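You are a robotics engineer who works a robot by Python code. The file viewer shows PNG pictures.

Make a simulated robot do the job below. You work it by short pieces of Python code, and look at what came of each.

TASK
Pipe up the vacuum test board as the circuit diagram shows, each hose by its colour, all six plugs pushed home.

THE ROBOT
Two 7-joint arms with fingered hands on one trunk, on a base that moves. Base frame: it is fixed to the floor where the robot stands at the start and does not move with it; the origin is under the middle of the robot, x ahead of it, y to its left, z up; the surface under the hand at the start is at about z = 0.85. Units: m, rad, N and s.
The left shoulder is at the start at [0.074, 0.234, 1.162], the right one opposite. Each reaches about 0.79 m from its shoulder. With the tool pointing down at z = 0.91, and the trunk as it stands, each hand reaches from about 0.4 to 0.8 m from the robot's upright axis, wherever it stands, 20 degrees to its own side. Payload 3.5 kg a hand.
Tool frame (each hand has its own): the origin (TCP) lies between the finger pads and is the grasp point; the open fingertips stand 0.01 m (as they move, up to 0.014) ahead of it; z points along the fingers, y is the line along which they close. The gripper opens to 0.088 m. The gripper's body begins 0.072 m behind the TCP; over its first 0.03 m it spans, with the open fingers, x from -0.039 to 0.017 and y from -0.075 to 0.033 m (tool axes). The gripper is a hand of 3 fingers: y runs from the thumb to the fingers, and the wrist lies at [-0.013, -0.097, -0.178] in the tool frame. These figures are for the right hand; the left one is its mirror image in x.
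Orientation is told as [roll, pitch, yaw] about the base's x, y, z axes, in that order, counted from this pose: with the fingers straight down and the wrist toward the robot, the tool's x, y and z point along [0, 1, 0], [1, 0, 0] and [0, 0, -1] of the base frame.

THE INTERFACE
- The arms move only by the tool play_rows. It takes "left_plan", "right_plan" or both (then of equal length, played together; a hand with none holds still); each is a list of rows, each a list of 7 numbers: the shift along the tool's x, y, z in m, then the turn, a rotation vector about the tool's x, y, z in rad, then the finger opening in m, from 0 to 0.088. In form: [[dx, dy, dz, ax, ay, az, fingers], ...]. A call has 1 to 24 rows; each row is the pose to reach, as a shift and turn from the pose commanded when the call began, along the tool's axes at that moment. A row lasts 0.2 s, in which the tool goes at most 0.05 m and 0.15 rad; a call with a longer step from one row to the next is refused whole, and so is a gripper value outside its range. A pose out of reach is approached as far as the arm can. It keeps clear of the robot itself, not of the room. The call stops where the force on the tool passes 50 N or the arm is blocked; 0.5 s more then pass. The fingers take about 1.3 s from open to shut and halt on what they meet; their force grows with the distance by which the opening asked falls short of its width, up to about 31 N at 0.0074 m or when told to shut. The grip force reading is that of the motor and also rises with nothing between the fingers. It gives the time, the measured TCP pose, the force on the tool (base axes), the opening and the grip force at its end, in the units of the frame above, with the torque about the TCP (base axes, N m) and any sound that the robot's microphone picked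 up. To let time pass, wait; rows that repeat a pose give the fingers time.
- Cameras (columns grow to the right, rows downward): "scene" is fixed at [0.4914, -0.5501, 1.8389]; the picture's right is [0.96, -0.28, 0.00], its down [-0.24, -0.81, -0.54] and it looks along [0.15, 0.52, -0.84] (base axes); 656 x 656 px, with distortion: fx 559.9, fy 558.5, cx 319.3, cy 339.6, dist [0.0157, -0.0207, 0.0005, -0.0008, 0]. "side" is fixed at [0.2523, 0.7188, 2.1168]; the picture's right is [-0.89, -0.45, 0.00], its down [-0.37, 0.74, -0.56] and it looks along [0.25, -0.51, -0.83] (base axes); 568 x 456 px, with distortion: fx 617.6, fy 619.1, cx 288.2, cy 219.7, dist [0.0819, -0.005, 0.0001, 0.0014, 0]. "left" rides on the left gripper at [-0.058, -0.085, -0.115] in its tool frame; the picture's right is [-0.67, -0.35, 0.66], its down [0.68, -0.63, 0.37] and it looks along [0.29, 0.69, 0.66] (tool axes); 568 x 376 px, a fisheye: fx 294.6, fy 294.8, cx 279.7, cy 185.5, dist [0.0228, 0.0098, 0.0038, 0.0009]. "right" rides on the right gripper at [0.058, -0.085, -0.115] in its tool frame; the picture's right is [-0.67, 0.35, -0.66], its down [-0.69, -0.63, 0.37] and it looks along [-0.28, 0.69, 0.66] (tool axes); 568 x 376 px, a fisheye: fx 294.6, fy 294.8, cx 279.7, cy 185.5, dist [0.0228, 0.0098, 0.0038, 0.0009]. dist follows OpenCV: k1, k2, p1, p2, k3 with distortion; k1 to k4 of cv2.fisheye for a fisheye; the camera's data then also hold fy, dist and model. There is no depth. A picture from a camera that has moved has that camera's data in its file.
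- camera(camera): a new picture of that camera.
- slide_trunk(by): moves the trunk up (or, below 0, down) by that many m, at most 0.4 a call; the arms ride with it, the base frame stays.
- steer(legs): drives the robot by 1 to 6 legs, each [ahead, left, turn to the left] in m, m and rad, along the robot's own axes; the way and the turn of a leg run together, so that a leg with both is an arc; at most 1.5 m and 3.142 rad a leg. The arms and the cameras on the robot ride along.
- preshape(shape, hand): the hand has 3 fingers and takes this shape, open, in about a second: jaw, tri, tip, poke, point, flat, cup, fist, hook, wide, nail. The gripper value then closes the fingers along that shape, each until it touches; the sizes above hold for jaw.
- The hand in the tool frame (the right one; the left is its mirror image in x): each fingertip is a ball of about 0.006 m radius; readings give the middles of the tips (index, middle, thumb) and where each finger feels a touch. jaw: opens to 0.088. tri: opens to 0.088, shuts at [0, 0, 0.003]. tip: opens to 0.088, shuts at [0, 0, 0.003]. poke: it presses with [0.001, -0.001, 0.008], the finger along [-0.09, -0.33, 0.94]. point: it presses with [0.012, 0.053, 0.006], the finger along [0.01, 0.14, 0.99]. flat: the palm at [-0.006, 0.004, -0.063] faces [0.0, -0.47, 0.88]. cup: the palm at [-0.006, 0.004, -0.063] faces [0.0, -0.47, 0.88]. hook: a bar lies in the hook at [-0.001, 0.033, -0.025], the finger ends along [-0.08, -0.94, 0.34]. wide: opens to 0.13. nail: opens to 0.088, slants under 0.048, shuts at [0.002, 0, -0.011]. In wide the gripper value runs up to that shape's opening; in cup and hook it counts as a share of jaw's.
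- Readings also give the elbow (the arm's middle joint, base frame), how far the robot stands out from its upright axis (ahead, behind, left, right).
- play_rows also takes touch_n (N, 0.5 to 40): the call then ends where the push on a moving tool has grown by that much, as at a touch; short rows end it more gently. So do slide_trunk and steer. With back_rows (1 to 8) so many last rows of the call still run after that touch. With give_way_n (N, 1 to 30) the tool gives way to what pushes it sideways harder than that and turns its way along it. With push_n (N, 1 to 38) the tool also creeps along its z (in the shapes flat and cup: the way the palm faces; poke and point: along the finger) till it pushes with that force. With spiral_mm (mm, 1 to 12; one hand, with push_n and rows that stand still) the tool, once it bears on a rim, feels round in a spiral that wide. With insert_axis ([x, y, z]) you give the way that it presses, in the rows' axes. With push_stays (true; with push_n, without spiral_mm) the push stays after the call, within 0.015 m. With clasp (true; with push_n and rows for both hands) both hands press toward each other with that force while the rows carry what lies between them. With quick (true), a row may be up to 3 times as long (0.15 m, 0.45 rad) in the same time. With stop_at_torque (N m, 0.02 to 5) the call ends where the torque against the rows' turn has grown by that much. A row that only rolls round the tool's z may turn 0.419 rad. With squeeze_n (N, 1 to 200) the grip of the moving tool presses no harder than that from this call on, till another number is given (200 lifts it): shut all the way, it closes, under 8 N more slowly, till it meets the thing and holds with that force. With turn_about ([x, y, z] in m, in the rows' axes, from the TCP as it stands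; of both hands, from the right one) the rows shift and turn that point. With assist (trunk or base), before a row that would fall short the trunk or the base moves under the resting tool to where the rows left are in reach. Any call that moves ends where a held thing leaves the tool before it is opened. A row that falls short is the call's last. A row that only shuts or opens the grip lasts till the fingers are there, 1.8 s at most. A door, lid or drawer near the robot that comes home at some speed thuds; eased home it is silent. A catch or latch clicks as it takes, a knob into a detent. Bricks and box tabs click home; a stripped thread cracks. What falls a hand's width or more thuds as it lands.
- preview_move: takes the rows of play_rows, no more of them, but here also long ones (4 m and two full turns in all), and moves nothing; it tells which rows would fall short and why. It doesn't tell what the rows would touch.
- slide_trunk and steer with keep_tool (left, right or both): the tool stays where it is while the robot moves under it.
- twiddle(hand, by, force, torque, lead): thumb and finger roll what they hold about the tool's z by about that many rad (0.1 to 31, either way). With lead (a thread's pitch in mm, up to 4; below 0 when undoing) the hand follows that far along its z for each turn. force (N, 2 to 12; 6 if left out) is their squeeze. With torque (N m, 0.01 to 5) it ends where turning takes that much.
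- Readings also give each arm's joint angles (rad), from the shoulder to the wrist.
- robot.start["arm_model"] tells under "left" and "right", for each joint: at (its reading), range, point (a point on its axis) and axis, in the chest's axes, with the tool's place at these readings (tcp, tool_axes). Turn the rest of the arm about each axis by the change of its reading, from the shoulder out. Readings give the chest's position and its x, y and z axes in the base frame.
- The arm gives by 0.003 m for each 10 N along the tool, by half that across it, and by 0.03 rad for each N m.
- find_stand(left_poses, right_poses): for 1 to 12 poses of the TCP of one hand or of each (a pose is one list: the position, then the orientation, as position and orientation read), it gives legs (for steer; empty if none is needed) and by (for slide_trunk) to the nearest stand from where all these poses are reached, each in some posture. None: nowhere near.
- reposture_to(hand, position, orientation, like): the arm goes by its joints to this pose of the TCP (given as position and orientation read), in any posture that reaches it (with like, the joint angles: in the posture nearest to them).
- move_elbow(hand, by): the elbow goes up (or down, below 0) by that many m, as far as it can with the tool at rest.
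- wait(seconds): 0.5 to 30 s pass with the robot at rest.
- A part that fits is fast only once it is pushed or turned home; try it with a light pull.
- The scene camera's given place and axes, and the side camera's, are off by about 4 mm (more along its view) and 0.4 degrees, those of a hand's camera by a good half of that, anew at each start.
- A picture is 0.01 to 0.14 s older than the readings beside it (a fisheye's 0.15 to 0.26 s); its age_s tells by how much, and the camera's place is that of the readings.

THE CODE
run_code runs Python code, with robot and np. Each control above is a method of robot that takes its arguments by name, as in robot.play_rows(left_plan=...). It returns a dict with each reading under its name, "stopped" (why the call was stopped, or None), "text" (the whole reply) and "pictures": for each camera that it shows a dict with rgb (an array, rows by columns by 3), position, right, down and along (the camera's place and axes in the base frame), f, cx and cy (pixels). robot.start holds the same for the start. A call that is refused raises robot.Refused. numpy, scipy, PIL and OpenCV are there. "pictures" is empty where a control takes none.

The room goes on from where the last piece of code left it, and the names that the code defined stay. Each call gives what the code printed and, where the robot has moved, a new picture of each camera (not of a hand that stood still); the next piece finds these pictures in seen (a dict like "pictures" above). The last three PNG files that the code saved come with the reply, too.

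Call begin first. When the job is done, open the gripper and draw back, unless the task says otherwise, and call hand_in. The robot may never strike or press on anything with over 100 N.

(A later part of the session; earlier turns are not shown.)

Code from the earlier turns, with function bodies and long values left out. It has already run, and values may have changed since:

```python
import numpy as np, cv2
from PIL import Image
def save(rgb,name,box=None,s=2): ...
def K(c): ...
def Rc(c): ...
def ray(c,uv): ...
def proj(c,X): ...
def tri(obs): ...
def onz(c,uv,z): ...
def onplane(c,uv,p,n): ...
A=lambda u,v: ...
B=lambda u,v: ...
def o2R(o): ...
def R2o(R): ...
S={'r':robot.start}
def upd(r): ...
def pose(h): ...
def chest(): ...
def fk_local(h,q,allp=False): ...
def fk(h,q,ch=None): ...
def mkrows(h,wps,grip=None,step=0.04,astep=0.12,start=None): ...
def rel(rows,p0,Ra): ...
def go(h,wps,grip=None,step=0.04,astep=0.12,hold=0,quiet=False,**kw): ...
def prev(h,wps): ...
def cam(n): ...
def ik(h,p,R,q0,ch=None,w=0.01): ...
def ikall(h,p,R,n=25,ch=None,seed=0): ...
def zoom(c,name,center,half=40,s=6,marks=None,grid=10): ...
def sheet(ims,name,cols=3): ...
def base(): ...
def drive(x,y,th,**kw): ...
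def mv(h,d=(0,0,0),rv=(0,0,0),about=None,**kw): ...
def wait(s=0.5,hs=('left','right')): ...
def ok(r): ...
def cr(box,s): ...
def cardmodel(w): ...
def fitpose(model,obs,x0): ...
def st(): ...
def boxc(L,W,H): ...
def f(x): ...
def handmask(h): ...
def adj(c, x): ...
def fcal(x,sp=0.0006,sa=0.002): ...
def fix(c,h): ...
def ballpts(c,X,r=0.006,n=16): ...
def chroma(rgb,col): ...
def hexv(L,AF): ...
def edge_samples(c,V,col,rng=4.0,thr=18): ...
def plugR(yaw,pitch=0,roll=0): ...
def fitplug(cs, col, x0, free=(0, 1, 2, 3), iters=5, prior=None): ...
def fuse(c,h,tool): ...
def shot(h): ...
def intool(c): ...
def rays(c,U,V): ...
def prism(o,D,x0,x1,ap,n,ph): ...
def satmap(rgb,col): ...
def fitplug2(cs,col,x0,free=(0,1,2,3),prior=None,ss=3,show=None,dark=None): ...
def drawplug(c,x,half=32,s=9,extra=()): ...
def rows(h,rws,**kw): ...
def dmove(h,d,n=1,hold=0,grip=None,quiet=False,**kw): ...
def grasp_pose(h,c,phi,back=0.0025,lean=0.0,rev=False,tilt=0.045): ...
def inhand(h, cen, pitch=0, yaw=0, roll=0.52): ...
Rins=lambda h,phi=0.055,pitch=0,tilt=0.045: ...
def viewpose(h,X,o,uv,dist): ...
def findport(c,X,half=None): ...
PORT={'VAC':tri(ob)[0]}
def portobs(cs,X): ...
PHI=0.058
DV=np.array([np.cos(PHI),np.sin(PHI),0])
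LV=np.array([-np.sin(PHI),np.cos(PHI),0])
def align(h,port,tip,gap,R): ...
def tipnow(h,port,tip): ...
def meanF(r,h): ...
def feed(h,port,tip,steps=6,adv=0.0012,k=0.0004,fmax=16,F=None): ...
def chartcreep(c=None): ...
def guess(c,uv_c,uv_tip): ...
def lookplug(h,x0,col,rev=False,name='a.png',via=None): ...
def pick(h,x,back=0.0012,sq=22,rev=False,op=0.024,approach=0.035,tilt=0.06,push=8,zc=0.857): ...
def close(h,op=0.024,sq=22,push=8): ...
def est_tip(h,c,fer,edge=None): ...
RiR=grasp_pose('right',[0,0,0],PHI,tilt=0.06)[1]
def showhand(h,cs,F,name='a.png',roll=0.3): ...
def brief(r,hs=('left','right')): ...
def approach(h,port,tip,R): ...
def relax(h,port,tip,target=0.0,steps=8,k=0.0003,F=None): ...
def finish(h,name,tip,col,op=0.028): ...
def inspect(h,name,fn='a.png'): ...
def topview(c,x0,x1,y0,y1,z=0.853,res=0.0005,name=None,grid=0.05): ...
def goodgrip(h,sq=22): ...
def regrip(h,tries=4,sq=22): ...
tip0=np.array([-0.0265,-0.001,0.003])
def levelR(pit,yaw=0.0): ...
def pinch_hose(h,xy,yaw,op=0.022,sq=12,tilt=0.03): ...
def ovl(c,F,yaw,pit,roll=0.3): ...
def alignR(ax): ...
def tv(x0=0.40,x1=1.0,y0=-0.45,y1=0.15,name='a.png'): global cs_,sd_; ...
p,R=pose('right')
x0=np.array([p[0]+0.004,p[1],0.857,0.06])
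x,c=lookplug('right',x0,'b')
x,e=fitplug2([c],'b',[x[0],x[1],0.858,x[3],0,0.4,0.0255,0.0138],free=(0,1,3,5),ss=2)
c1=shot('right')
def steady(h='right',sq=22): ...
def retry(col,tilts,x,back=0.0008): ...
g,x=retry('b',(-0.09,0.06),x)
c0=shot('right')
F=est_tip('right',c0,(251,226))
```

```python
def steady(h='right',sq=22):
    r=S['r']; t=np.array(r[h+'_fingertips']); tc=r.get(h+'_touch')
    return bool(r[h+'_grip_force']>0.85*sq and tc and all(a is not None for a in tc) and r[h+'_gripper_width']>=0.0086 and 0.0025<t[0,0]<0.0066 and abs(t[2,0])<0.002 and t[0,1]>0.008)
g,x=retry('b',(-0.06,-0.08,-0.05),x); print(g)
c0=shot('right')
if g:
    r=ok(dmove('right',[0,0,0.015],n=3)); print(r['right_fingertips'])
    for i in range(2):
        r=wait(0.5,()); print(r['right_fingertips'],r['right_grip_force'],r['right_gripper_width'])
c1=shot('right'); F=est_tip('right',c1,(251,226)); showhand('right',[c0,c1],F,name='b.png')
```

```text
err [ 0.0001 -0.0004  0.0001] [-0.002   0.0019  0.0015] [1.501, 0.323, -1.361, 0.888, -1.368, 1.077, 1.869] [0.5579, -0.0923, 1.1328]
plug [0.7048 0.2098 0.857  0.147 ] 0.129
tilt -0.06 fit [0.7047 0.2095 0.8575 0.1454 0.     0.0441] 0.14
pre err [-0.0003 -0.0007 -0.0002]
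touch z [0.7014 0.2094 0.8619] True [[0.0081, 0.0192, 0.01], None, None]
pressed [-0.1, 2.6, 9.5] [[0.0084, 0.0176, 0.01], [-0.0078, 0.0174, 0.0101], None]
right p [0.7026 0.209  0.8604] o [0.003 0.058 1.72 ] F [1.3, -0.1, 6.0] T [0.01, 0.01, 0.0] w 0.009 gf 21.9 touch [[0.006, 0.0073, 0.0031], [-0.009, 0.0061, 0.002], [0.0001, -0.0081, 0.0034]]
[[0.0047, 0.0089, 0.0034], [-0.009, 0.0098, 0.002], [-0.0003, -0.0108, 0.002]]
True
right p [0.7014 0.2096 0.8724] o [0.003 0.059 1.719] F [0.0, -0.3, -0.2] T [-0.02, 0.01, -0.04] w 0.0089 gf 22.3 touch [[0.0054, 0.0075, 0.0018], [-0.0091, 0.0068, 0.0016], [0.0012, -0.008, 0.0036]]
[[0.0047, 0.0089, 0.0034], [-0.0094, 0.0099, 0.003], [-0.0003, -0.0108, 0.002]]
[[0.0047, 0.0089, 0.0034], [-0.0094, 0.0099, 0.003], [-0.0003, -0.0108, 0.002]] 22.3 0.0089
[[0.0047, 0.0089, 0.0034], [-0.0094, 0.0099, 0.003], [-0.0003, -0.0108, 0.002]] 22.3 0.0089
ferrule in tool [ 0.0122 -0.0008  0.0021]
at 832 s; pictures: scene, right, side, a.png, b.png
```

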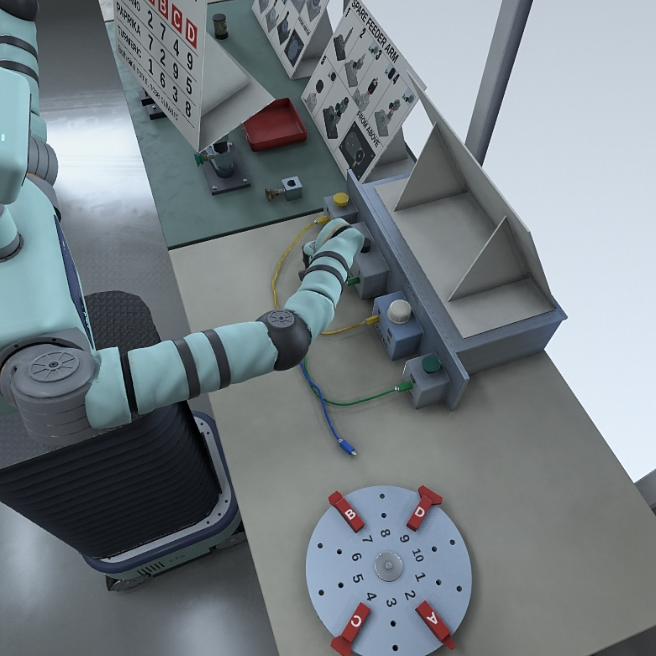

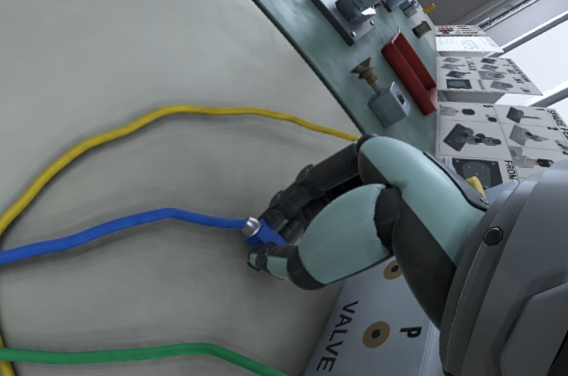

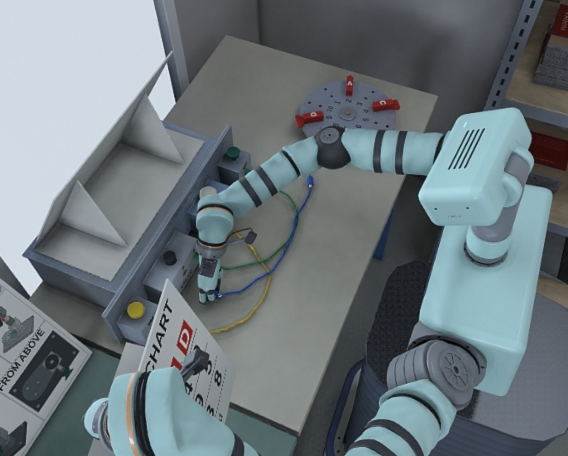

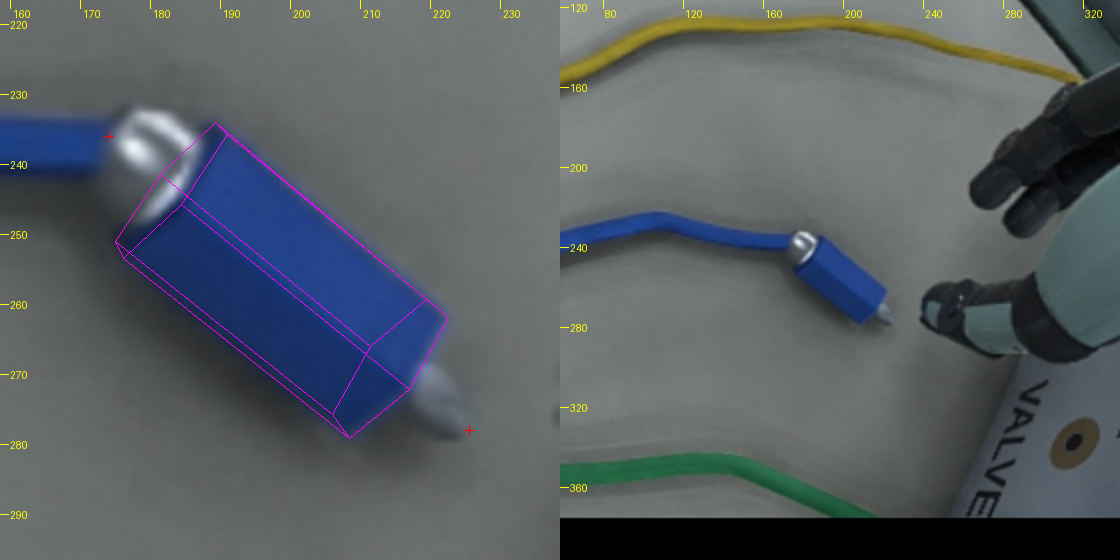

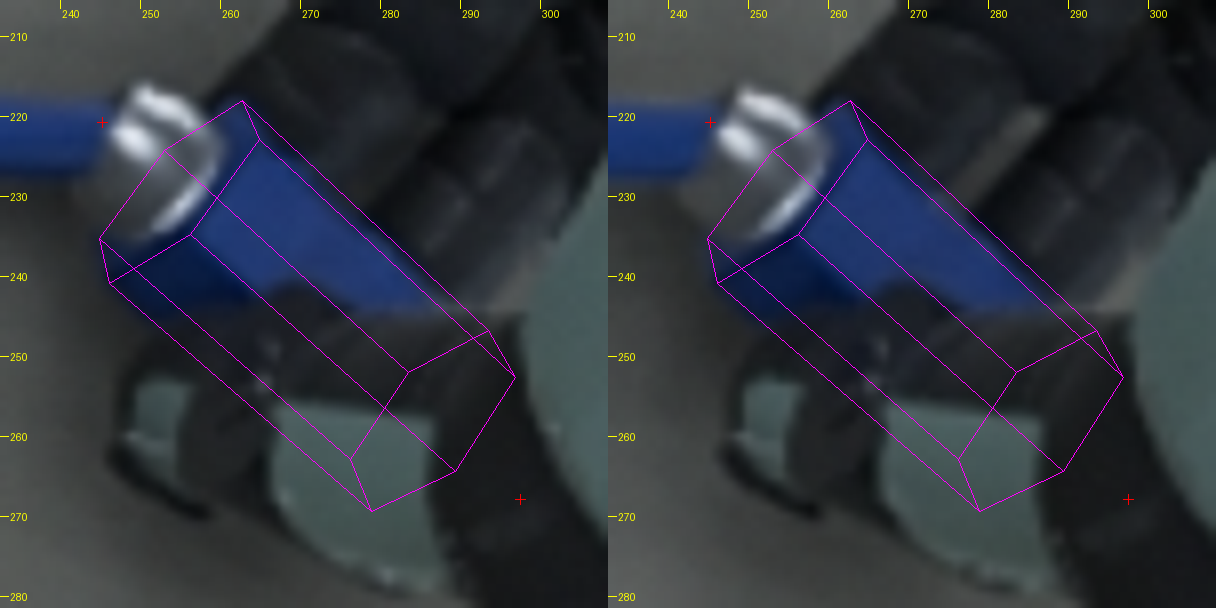

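```python
t0=np.array(S['r']['right_fingertips'])
F=est_tip('right',c1,(250.5,226.3)); ax=np.array([-1,0.0,0.02]); tip=F+0.038*ax; Ri=alignR(ax); print(tip)
pre=PORT['P']-0.02*DV-Ri@tip
r=ok(go('right',[(pre-0.015*DV,Ri),(pre,Ri)],step=0.012,astep=0.06,hold=1)); t1=np.array(r['right_fingertips']); print(t1-t0)
c1=shot('right'); sheet([ovl(c1,F,0,0.02)],'b.png')
if np.abs(t1-t0).max()<0.0016:
    c=approach('right',PORT['P'],tip,Ri)
    r=feed('right',PORT['P'],tip,steps=12,fmax=15)
    c2=shot('right'); zoom(c2,'a.png',(290,240),70,6,marks=[proj(c2,PORT['P'])])
```

```text
ferrule in tool [ 0.0121 -0.0008  0.0026]
[-0.0259 -0.0008  0.0034]
right p [0.7352 0.2    0.8978] o [-0.016 -0.055  1.63 ] F [-0.1, -0.3, 0.0] T [0.01, 0.01, -0.02] w 0.009 gf 21.9 touch [[0.005, 0.0061, 0.0009], [-0.0087, 0.0062, 0.002], [0.0018, -0.0079, 0.0032]]
[[-0.0002  0.0015 -0.0013]
 [ 0.      0.      0.    ]
 [ 0.0012  0.     -0.0001]]
0 0.02 axis [-0.9998 -0.      0.02  ] tip [-0.0259 -0.0008  0.0034]
align err [0.0123 0.0002 0.0012] [-0.0045 -0.0043  0.0011]
lateral err [ 0.0001 -0.0017  0.001 ]
tip rel port (depth,left,up) [-0.0042  0.001  -0.0019]
right p [0.7587 0.2004 0.8983] o [-0.028 -0.062  1.627] F [-1.8, 0.6, -0.7] T [0.03, 0.03, 0.01] w 0.0086 gf 21.7 touch [[0.0059, 0.0072, 0.0014], [-0.0081, 0.0075, 0.0016], [0.0006, -0.0068, 0.0027]]
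STOPPED: stopped in row 11 (right hand): the force on the tool changed by as much as was asked; the commanded pose now 
tip rel port (depth,left,up) [ 0.0042  0.0011 -0.0005]
0 tip [4.6 0.8 0.2] F [-3.2 -0.3 -0.5] w 0.0086 tips x [0.0061, -0.0076, 0.0009] {} 
1 tip [ 6.  -1.   0.1] F [-1.4  1.1  0. ] w 0.0069 tips x [0.0112, -0.01, 0.0023] {} 
2 tip [7.2 0.5 0.3] F [-1.  -2.6  0. ] w 0.0069 tips x [0.0112, -0.01, 0.0023] {} 
3 tip [7.1 1.  0.5] F [-3.4 -0.5  0.1] w 0.0075 tips x [0.0083, -0.01, 0.0031] {} 
4 tip [7.7 0.8 0.3] F [-5.2  0.2 -0.4] w 0.0078 tips x [0.0083, -0.01, 0.003] {} 
5 tip [ 9.3  0.7 -0.4] F [-6.6  1.1 -0.7] w 0.0082 tips x [0.0073, -0.0095, 0.0032] {} 
6 tip [ 8.8  0.8 -0.8] F [-8.3  0.7  0.3] w 0.0081 tips x [0.0073, -0.0095, 0.0032] {} 
7 tip [ 9.5  1.5 -0.5] F [-10.8   0.   -0.2] w 0.0081 tips x [0.0075, -0.0095, 0.0032] {} 
8 tip [10.5  2.2 -0.9] F [-11.4  -1.2   0. ] w 0.0081 tips x [0.0073, -0.0095, 0.0032] {} 
9 tip [12.1  0.9 -0.1] F [-12.1  -1.3  -0.8] w 0.0082 tips x [0.0073, -0.0078, 0.0021] {} 
10 tip [12.6  1.8 -1.3] F [-15.4  -2.4  -1.1] w 0.0083 tips x [0.0073, -0.0078, 0.0021] {'heard': 'snap'}
at 850 s; pictures: scene, right, side, b.png, a.png
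```

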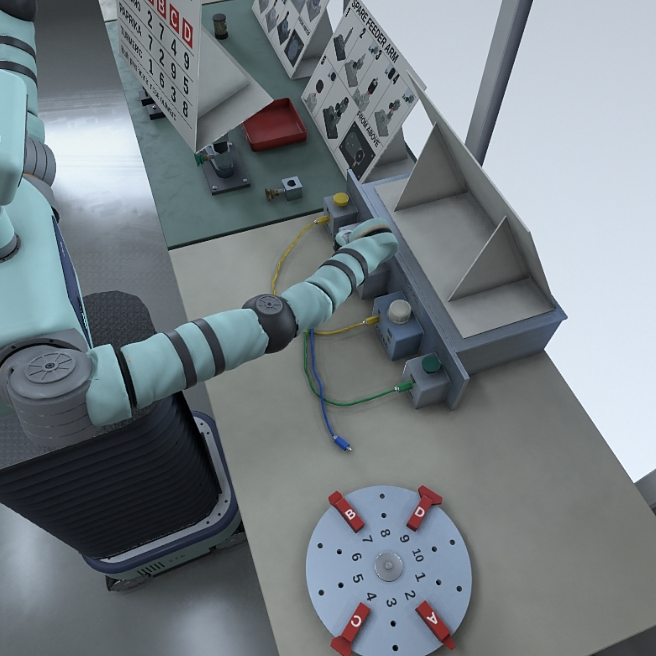

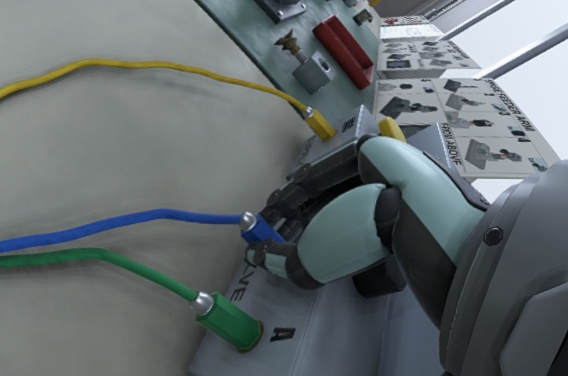

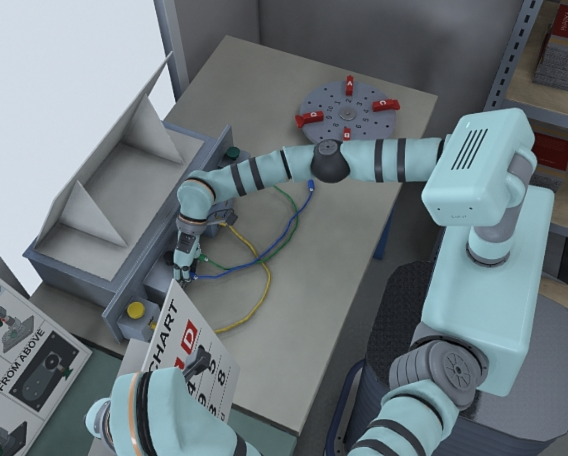

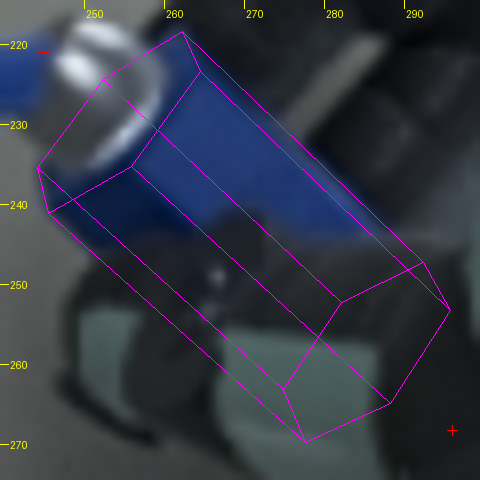

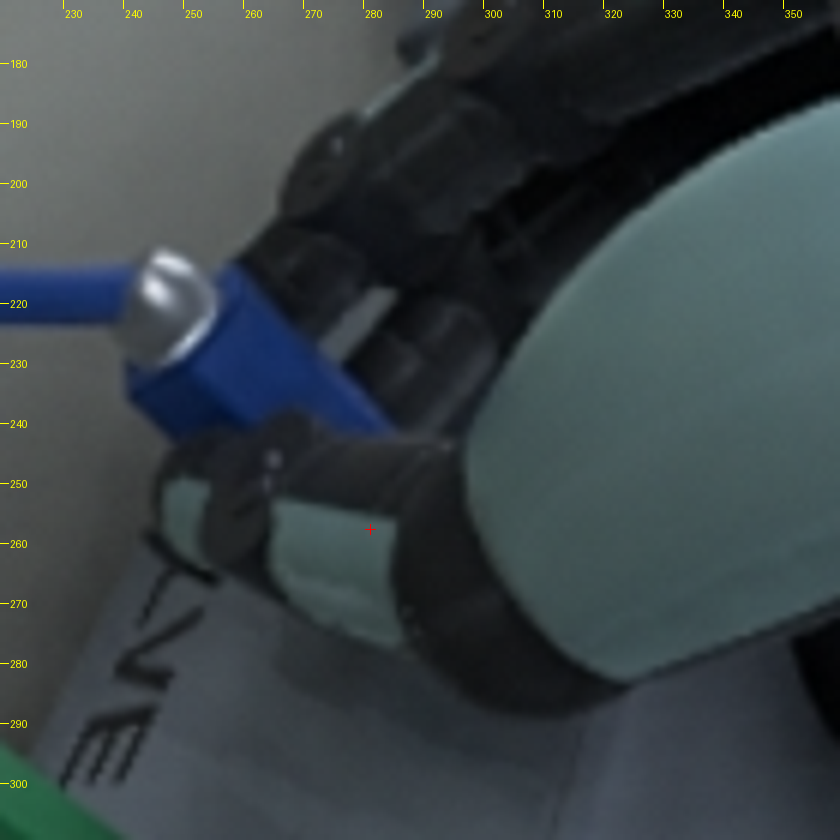

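```python
finish('right','P',tip,'b')
def inspect2(h,name,views,fn='a.png'):
    port=PORT[name]; sg=1 if h=='left' else -1; cs=[]
    for d,yaw in views:
        ok(go(h,(port+DV*d[0]+LV*sg*d[1]+[0,0,d[2]],o2R([0,0,-sg*yaw])),step=0.025,hold=1,quiet=True)); cs.append(shot(h))
    x0=np.array(list(port-0.0133*DV)+[PHI,0,0.3,0.0255,0.0138])
    sheet([drawplug(c,x0,32,9,[proj(c,port)]) for c in cs]+[zoom(c,None,proj(c,x0[:3]),32,9) for c in cs],fn,len(cs)); return cs
cs=inspect2('right','P',[([0.0,0.08,0.078],1.4),([-0.03,0.06,0.055],1.3)]); st(); chartcreep()
tv(y0=-0.35,y1=0.3,name='b.png')
```

```text
0 tip [12.8  1.6 -1.6] F [-15.8  -0.8   0.2] w 0.008 tips x [0.0073, -0.0078, 0.0021] {} 
 r 0 tip [13.4 -0.3 -0.7] F [-10.9  -0.7  -0.6] 
 r 1 tip [12.6  0.8 -0.1] F [-7.3  0.  -0.8] 
 r 2 tip [11.4 -0.4 -0.3] F [-2.3 -0.1  1.5] 
 r 3 tip [11.1 -1.3 -0.8] F [-0.2  0.5  0.4] 
 r 4 tip [ 9.   0.5 -0.9] F [ 0.8  0.4 -0.1] 
 r 5 tip [ 8.6  0.4 -1.1] F [ 1.5  2.9 -0.4] 
 r 6 tip [ 8.5  0.2 -1.2] F [ 2.9  2.6 -0.3] 
 r 7 tip [ 7.3  0.1 -0.6] F [4.1 1.1 0.3] 
 r 0 tip [ 8.7  1.  -2.2] F [ 0.6 -0.3 -0.2] 
right p [0.7636 0.2026 0.8964] o [-0.025 -0.061  1.626] F [0.6, -0.3, -0.9] T [0.0, 0.01, -0.01] w 0.0285 gf 0.1 touch None
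right p [0.7541 0.2016 0.9475] o [-0.025 -0.061  1.626] F [1.2, 0.6, 0.5] T [0.0, 0.02, 0.0] w 0.0285 gf 0.1 touch None
base [0.1741 0.0887 0.104 ] chest [0.1826, 0.0874, 1.175] out [0.616, 0.248, 0.568, 0.378] rightmost y -0.289
  left [0.5206 0.6137 1.3482] [-0.003  0.166  0.163] elb [0.2523, 0.5929, 1.3304] q [2.251, 1.71, -1.321, 1.269, 2.662, -2.45, 1.091]
  right [0.7528 0.1396 0.9514] [-0.004  0.003  1.298] elb [0.5634, -0.1849, 1.1825] q [1.576, 0.658, -1.452, 1.264, -1.51, 0.894, 2.512]
chart shift px [(4, -1), (0, -3), (-3, -6), (-6, -8), (-3, 0)] [[-0.0053, 0.0033, 0.0019], [0.0087, 0.0017, 0.003], [0.0003, -0.0064, 0.0008]] [0.5206, 0.6137, 1.3482]
at 866 s; pictures: scene, right, side, a.png, b.png
```

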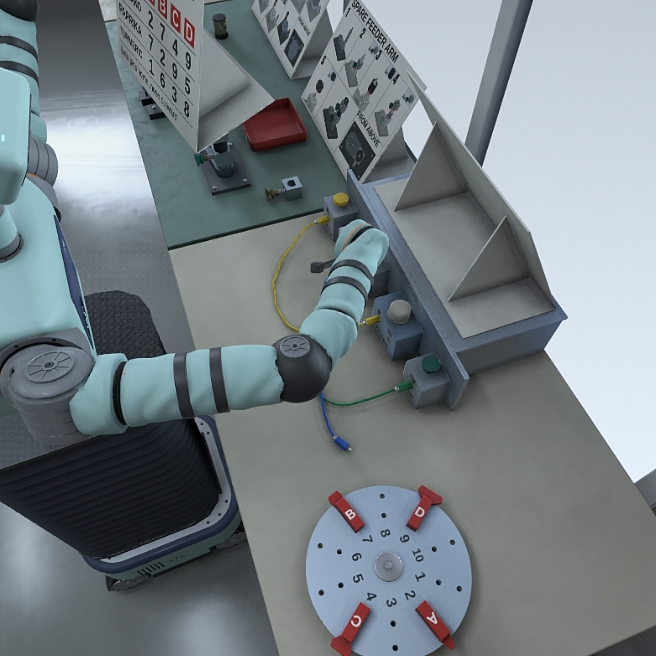

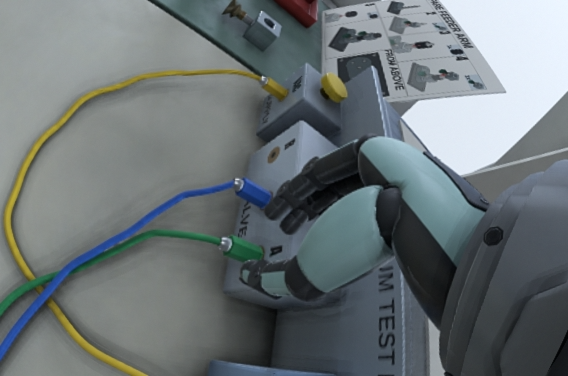

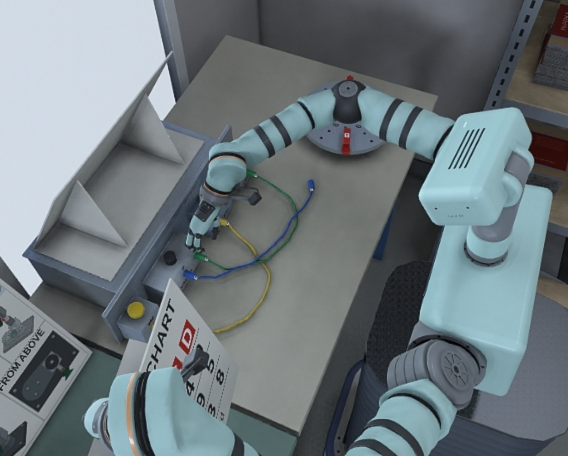

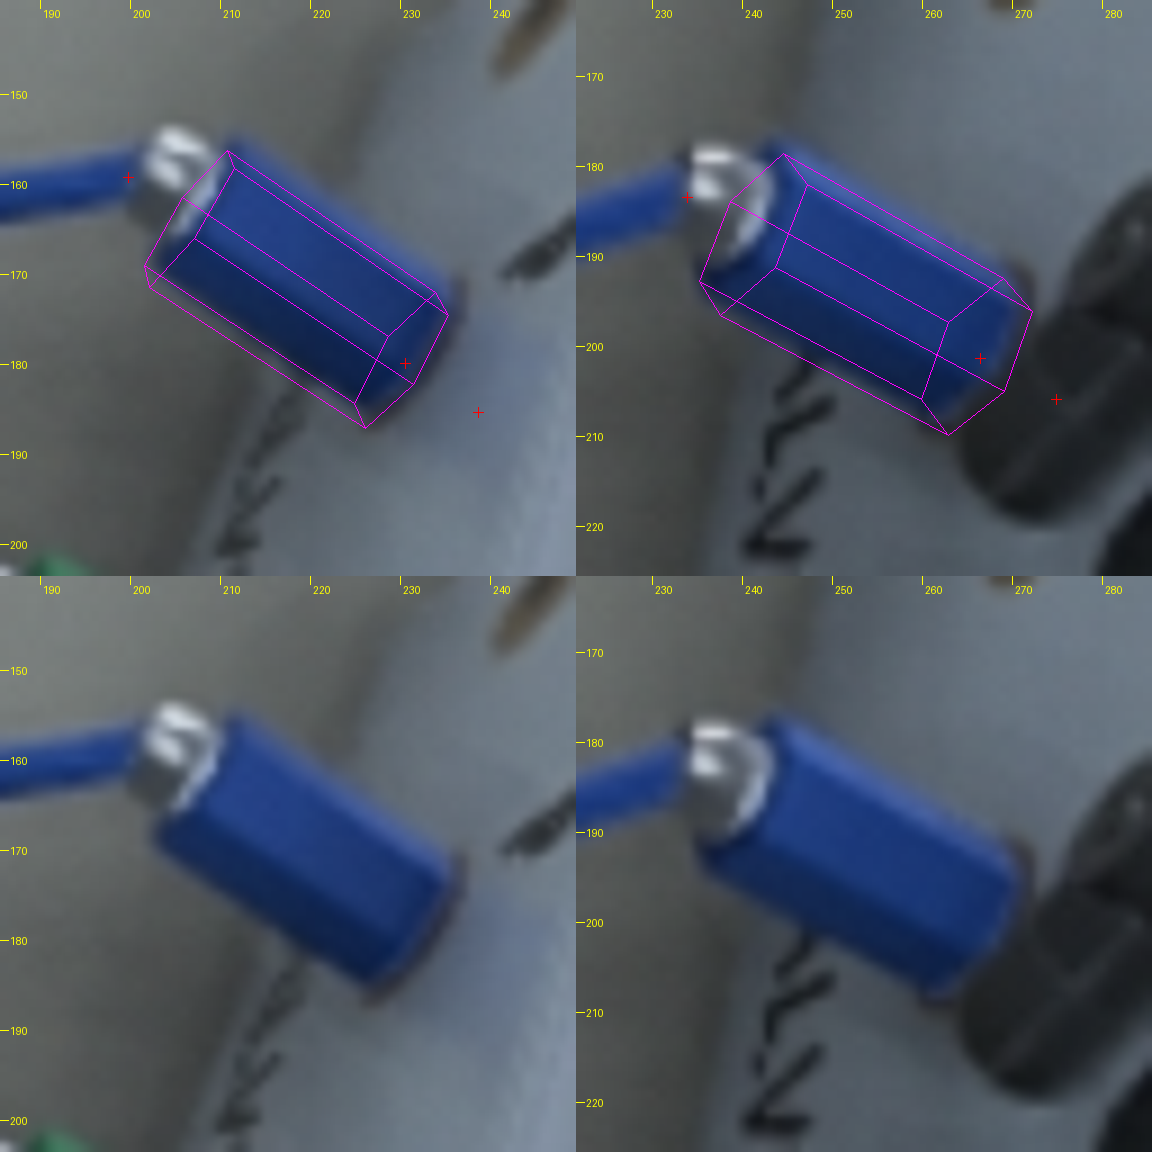

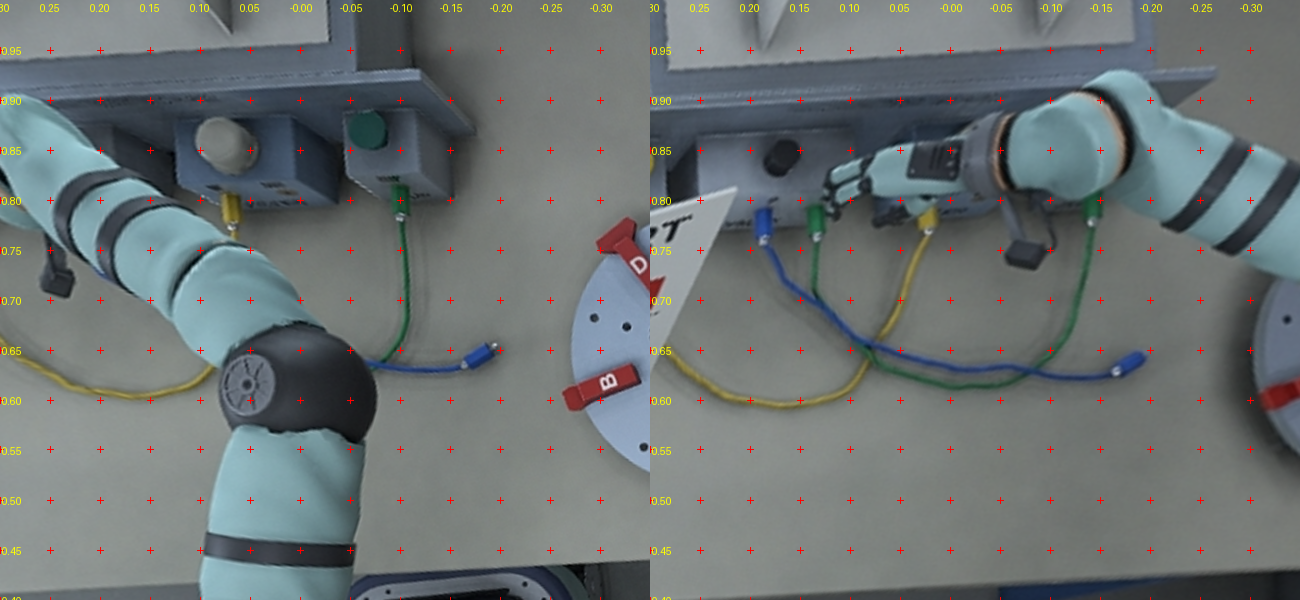

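```python
r=ok(go('right',[([0.70,0.12,1.02],o2R([0,0,1.4])),([0.60,-0.05,1.06],o2R([0,0,1.5]))],step=0.03)); st()
r=upd(robot.reposture_to(hand='right',position=[0.63,-0.13,1.05],orientation=[0,0,0.8],like=[1.0,1.7,-0.85,2.2,1.9,-1.0,0.5])); print(r['stopped']); st()
x0=np.array([0.643,-0.179,0.857,-0.96])
pg,Rg=grasp_pose('right',x0[:3],x0[3],tilt=-0.06)
preO=PORT['OUT']-0.02*DV-RiR@tip0
prev('right',[(pg+[0,0,0.05],Rg),(pg,Rg),(pg+[0,0,0.05],Rg),([0.66,-0.10,0.93],o2R([0,0,1.1])),([0.70,-0.02,0.92],RiR),(preO,RiR),(preO+0.035*DV,RiR)])
x,c=lookplug('right',x0,'b'); st()
```

```text
right p [ 0.6001 -0.0518  1.0572] o [ 0.    -0.002  1.503] F [0.1, 0.6, -0.2] T [-0.01, 0.0, -0.02] w 0.0285 gf 0.1 touch None
base [0.1741 0.0887 0.104 ] chest [0.1813, 0.0865, 1.1747] out [0.463, 0.248, 0.567, 0.562] rightmost y -0.473
  left [0.5205 0.6131 1.3484] [-0.003  0.166  0.163] elb [0.2537, 0.5883, 1.3314] q [2.248, 1.709, -1.321, 1.265, 2.658, -2.447, 1.086]
  right [ 0.6001 -0.0518  1.0572] [ 0.    -0.002  1.503] elb [0.4352, -0.3838, 1.2558] q [1.539, 1.494, -1.295, 2.096, -1.306, 1.073, 2.255]
None
base [0.1741 0.0887 0.104 ] chest [0.1801, 0.0866, 1.1759] out [0.48, 0.248, 0.567, 0.593] rightmost y -0.504
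  left [0.5194 0.6126 1.3483] [-0.003  0.166  0.163] elb [0.2531, 0.592, 1.3324] q [2.236, 1.71, -1.311, 1.269, 2.655, -2.442, 1.084]
  right [ 0.6284 -0.1298  1.0509] [0.001 0.002 0.801] elb [0.376, -0.4231, 1.2338] q [1.03, 1.674, -0.796, 2.194, 1.948, -1.045, 0.436]
every row is in reach
right fingertips at the last pose, as now bent (base frame): [[0.778, 0.01, 0.897], [0.792, 0.01, 0.897], [0.785, -0.031, 0.895]]
err [ 0.0013 -0.0004  0.0001] [ 0.001  -0.0001  0.0032] [0.686, 1.559, -0.908, 2.028, 1.396, -0.641, 0.464] [0.3704, -0.4267, 1.1767]
plug [ 0.6439 -0.1788  0.857  -1.0073] 0.08
base [0.1741 0.0887 0.104 ] chest [0.1801, 0.0863, 1.1759] out [0.508, 0.248, 0.567, 0.597] rightmost y -0.508
  left [0.5193 0.6123 1.3485] [-0.002  0.166  0.163] elb [0.2531, 0.592, 1.3324] q [2.236, 1.71, -1.312, 1.269, 2.655, -2.442, 1.084]
  right [ 0.6626 -0.188   0.9011] [ 0.    -0.046  0.614] elb [0.3704, -0.4267, 1.1767] q [0.686, 1.559, -0.908, 2.028, 1.396, -0.641, 0.464]
at 874 s; pictures: scene, right, side, a.png
```

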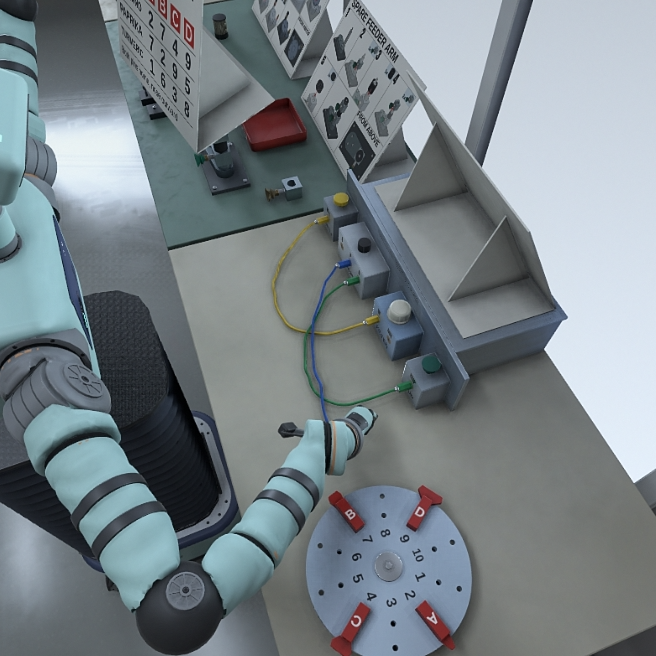

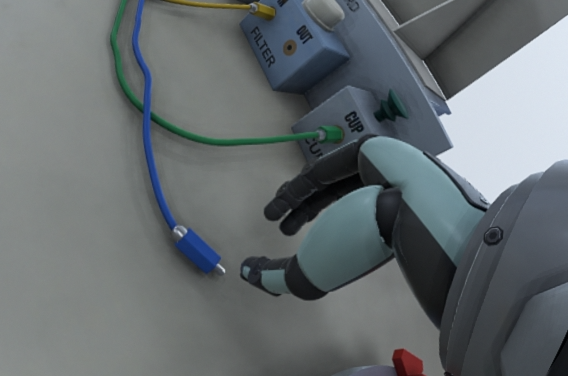

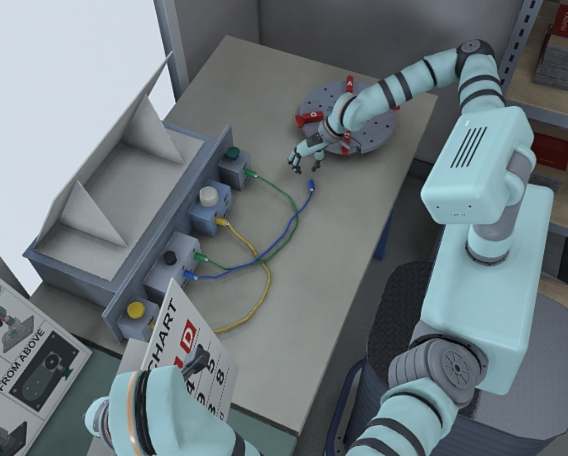

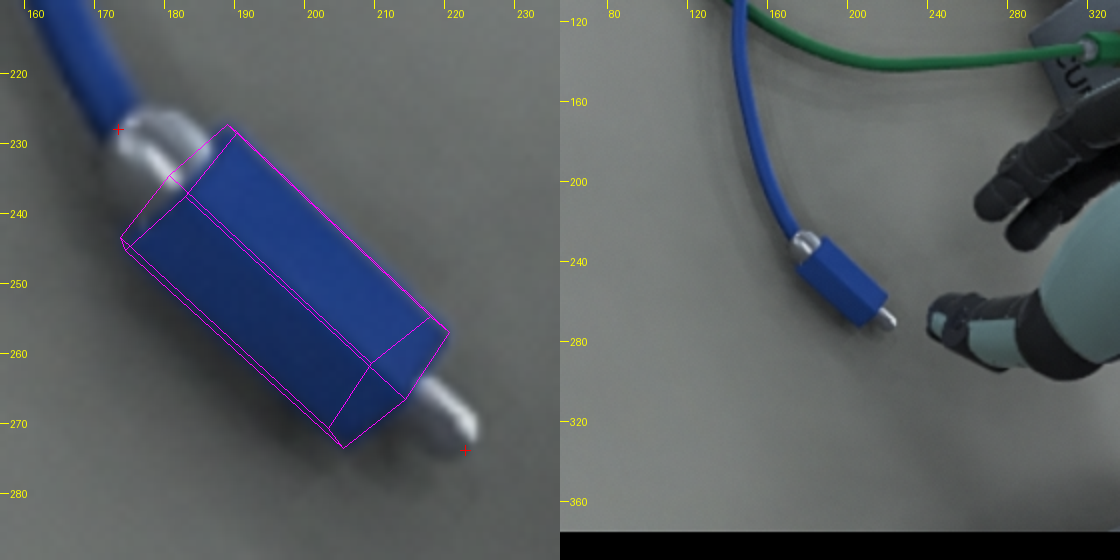

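```python
r=pick('right',x,back=0.0008,tilt=-0.06); g=r is not None and steady(); print(g)
if not g: g,x=retry('b',(-0.07,-0.05,-0.08),x); print(g)
c0=shot('right')
if g:
    r=ok(dmove('right',[0,0,0.015],n=3)); print(r['right_fingertips'])
    r=wait(0.5,()); print(r['right_fingertips'],r['right_grip_force'],r['right_gripper_width'])
c1=shot('right'); F=est_tip('right',c1,(251,226)); showhand('right',[c0,c1],F,name='b.png')
```

```text
pre err [-0.0013  0.0004  0.0002]
touch z [ 0.6434 -0.1763  0.8606] True [[0.008, 0.0177, 0.0098], None, None]
pressed [0.4, -1.1, 7.0] [[0.0097, 0.0185, 0.0093], None, None]
right p [ 0.6428 -0.1765  0.8578] o [-0.004  0.062  0.558] F [0.7, -0.9, 5.0] T [-0.05, -0.01, -0.03] w 0.0106 gf 21.5 touch [[0.0098, 0.0013, 0.0006], [-0.0092, 0.0066, 0.0039], [-0.0001, -0.0108, 0.0022]]
[[0.0117, 0.0041, 0.0009], [-0.0086, 0.0102, 0.0016], [-0.001, -0.0143, 0.0023]]
False
err [-0.001   0.0003  0.0027] [ 0.006  -0.0021  0.0015] [0.665, 1.566, -0.888, 2.053, 1.323, -0.654, 0.578] [0.3691, -0.4252, 1.1755]
plug [ 0.6407 -0.1799  0.857  -0.7609] 0.282
tilt -0.07 fit [ 0.6404 -0.18    0.8575 -0.7729  0.      0.3089] 0.282
pre err [ 0.0004 -0.0012 -0.0006]
touch z [ 0.6373 -0.1776  0.8613] True None
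pressed [1.5, -0.8, 10.1] [[0.0076, 0.0164, 0.0093], [-0.0073, 0.0168, 0.0103], None]
right p [ 0.6385 -0.1761  0.86  ] o [0.    0.068 0.795] F [-0.7, 0.2, 10.0] T [0.07, 0.01, 0.0] w 0.0073 gf 22.4 touch [[0.0055, 0.0067, 0.0052], [-0.0104, 0.0061, 0.0019], [-0.0007, -0.0078, 0.0034]]
[[0.0045, 0.0084, 0.0027], [-0.01, 0.0109, 0.0028], [-0.0007, -0.0103, 0.0028]]
err [ 0.0005 -0.0003 -0.0007] [-0.002  -0.0002  0.0051] [0.689, 1.545, -0.899, 1.958, 1.728, -0.637, 0.002] [0.3724, -0.4232, 1.173]
plug [ 0.6396 -0.1805  0.857  -0.7519] 0.171
tilt -0.05 fit [ 0.6393 -0.1806  0.8575 -0.7521  0.      0.0405] 0.194
pre err [0.0006 0.0006 0.0007]
touch z [ 0.6378 -0.1778  0.8611] True [[0.0078, 0.0187, 0.0099], [-0.0078, 0.0165, 0.0101], None]
pressed [1.7, -0.5, 7.5] [[0.0083, 0.0178, 0.01], None, None]
right p [ 0.6363 -0.1774  0.8606] o [0.002 0.054 0.817] F [-2.0, -0.6, 8.9] T [0.01, 0.02, 0.03] w 0.0101 gf 22.2 touch [[0.005, 0.0069, 0.0029], [-0.0081, 0.0061, 0.0016], [0.0006, -0.0082, 0.0031]]
[[0.0037, 0.0096, 0.0019], [-0.0095, 0.0095, 0.0021], [0.0011, -0.0105, 0.0024]]
True
right p [ 0.6358 -0.1772  0.8716] o [0.002 0.055 0.818] F [0.2, 1.2, -0.2] T [0.0, -0.01, -0.01] w 0.01 gf 22.3 touch [[0.0042, 0.0066, 0.0023], [-0.0088, 0.0062, 0.0021], [0.0006, -0.0085, 0.003]]
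[[0.0037, 0.0096, 0.0019], [-0.0091, 0.0099, 0.0033], [0.0011, -0.0105, 0.0024]]
[[0.0037, 0.0096, 0.0019], [-0.0091, 0.0099, 0.0033], [0.0011, -0.0105, 0.0024]] 21.9 0.01
ferrule in tool [ 0.0121 -0.0006  0.0023]
at 909 s; pictures: scene, right, side, a.png, b.png
```

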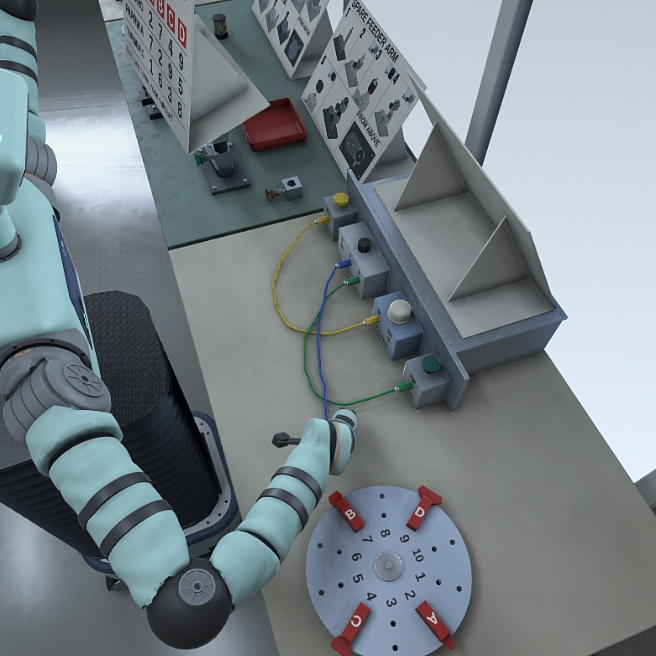

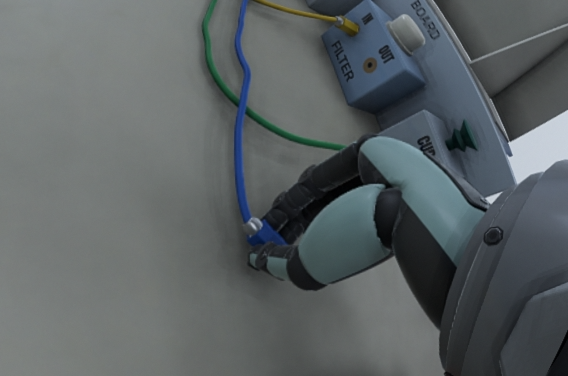

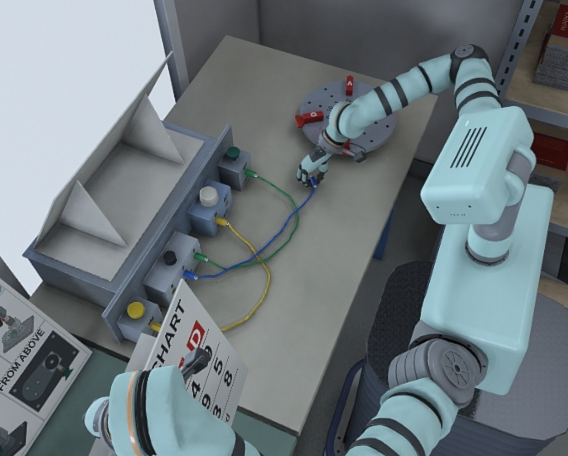

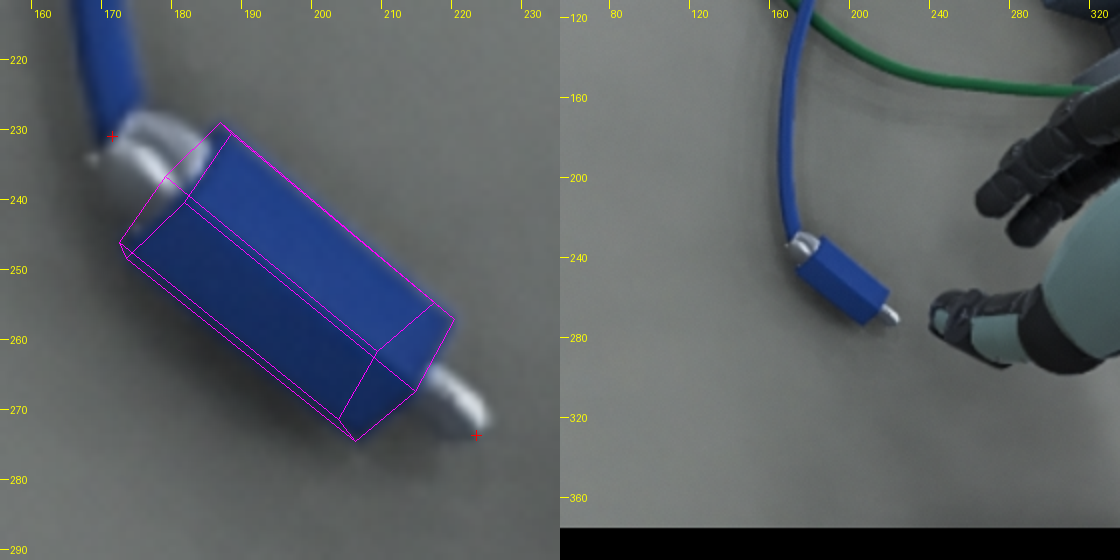

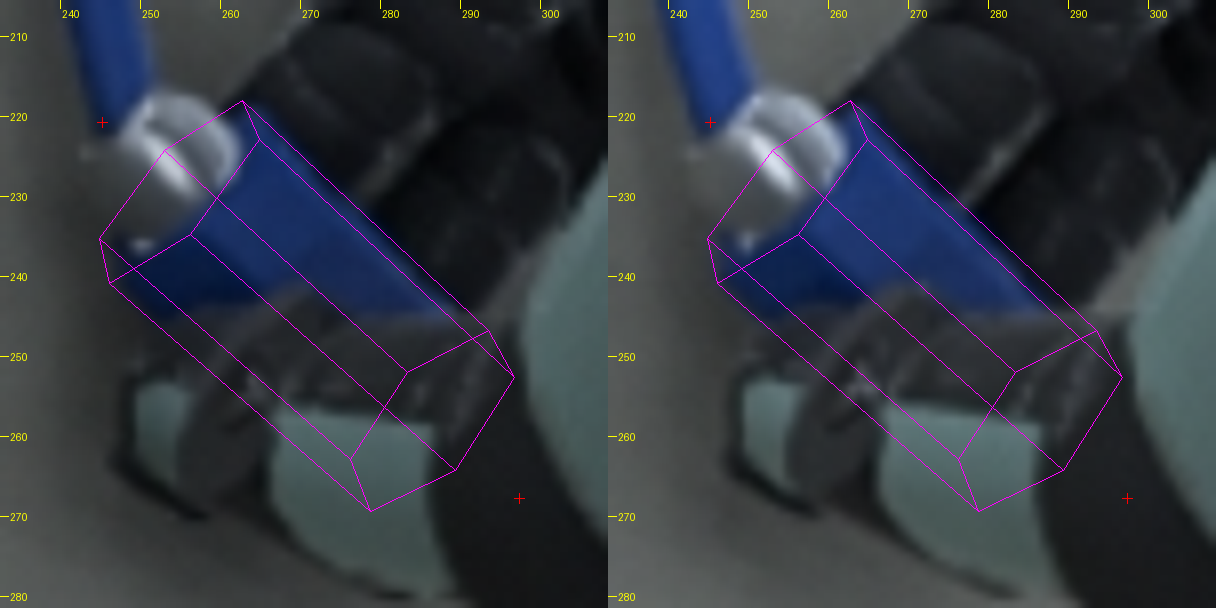

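```python
t0=np.array(S['r']['right_fingertips'])
ax=np.array([-1,0.0,0.03]); F=est_tip('right',c1,(252,226.5)); tip=F+0.038*ax; Ri=alignR(ax); print(tip)
pre=PORT['OUT']-0.02*DV-Ri@tip
r=ok(go('right',[([0.625,-0.14,0.905],o2R([0,0,1.15])),([0.65,-0.05,0.92],o2R([0,-0.04,1.55])),(pre-0.03*DV+[0,0,0.005],Ri),(pre,Ri)],step=0.018,astep=0.08,hold=1)); t1=np.array(r['right_fingertips']); print(t1-t0); st()
c1=shot('right'); sheet([ovl(c1,F,0,0.03)],'a.png')
im=zoom(c1,None,(268,235),28,16); a=np.array(im).astype(float); Image.fromarray(np.clip(a*2.0,0,255).astype(np.uint8)).save('b.png')
```

```text
ferrule in tool [ 0.0116 -0.0006  0.002 ]
[-0.0264 -0.0006  0.0032]
right p [ 0.749  -0.0118  0.8975] o [-0.03  -0.059  1.626] F [0.2, 0.9, -0.3] T [0.0, 0.02, -0.01] w 0.0094 gf 21.7 touch [[0.004, 0.0074, 0.0011], [-0.0093, 0.0056, 0.0016], [-0.0008, -0.0081, 0.0025]]
[[ 0.      0.      0.    ]
 [ 0.      0.      0.    ]
 [-0.0019 -0.0009 -0.0004]]
base [0.1741 0.0887 0.104 ] chest [0.1819, 0.0881, 1.1758] out [0.62, 0.248, 0.568, 0.467] rightmost y -0.378
  left [0.5195 0.6128 1.3481] [-0.003  0.166  0.163] elb [0.255, 0.5911, 1.3291] q [2.238, 1.714, -1.312, 1.272, 2.658, -2.445, 1.087]
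  right [ 0.749  -0.0118  0.8975] [-0.03  -0.059  1.626] elb [0.5183, -0.2756, 1.0881] q [1.105, 0.831, -0.927, 1.25, 2.239, -1.337, -0.74]
0 0.03 axis [-0.9996 -0.      0.03  ] tip [-0.0264 -0.0006  0.0032]
at 914 s; pictures: scene, right, side, a.png, b.png
```

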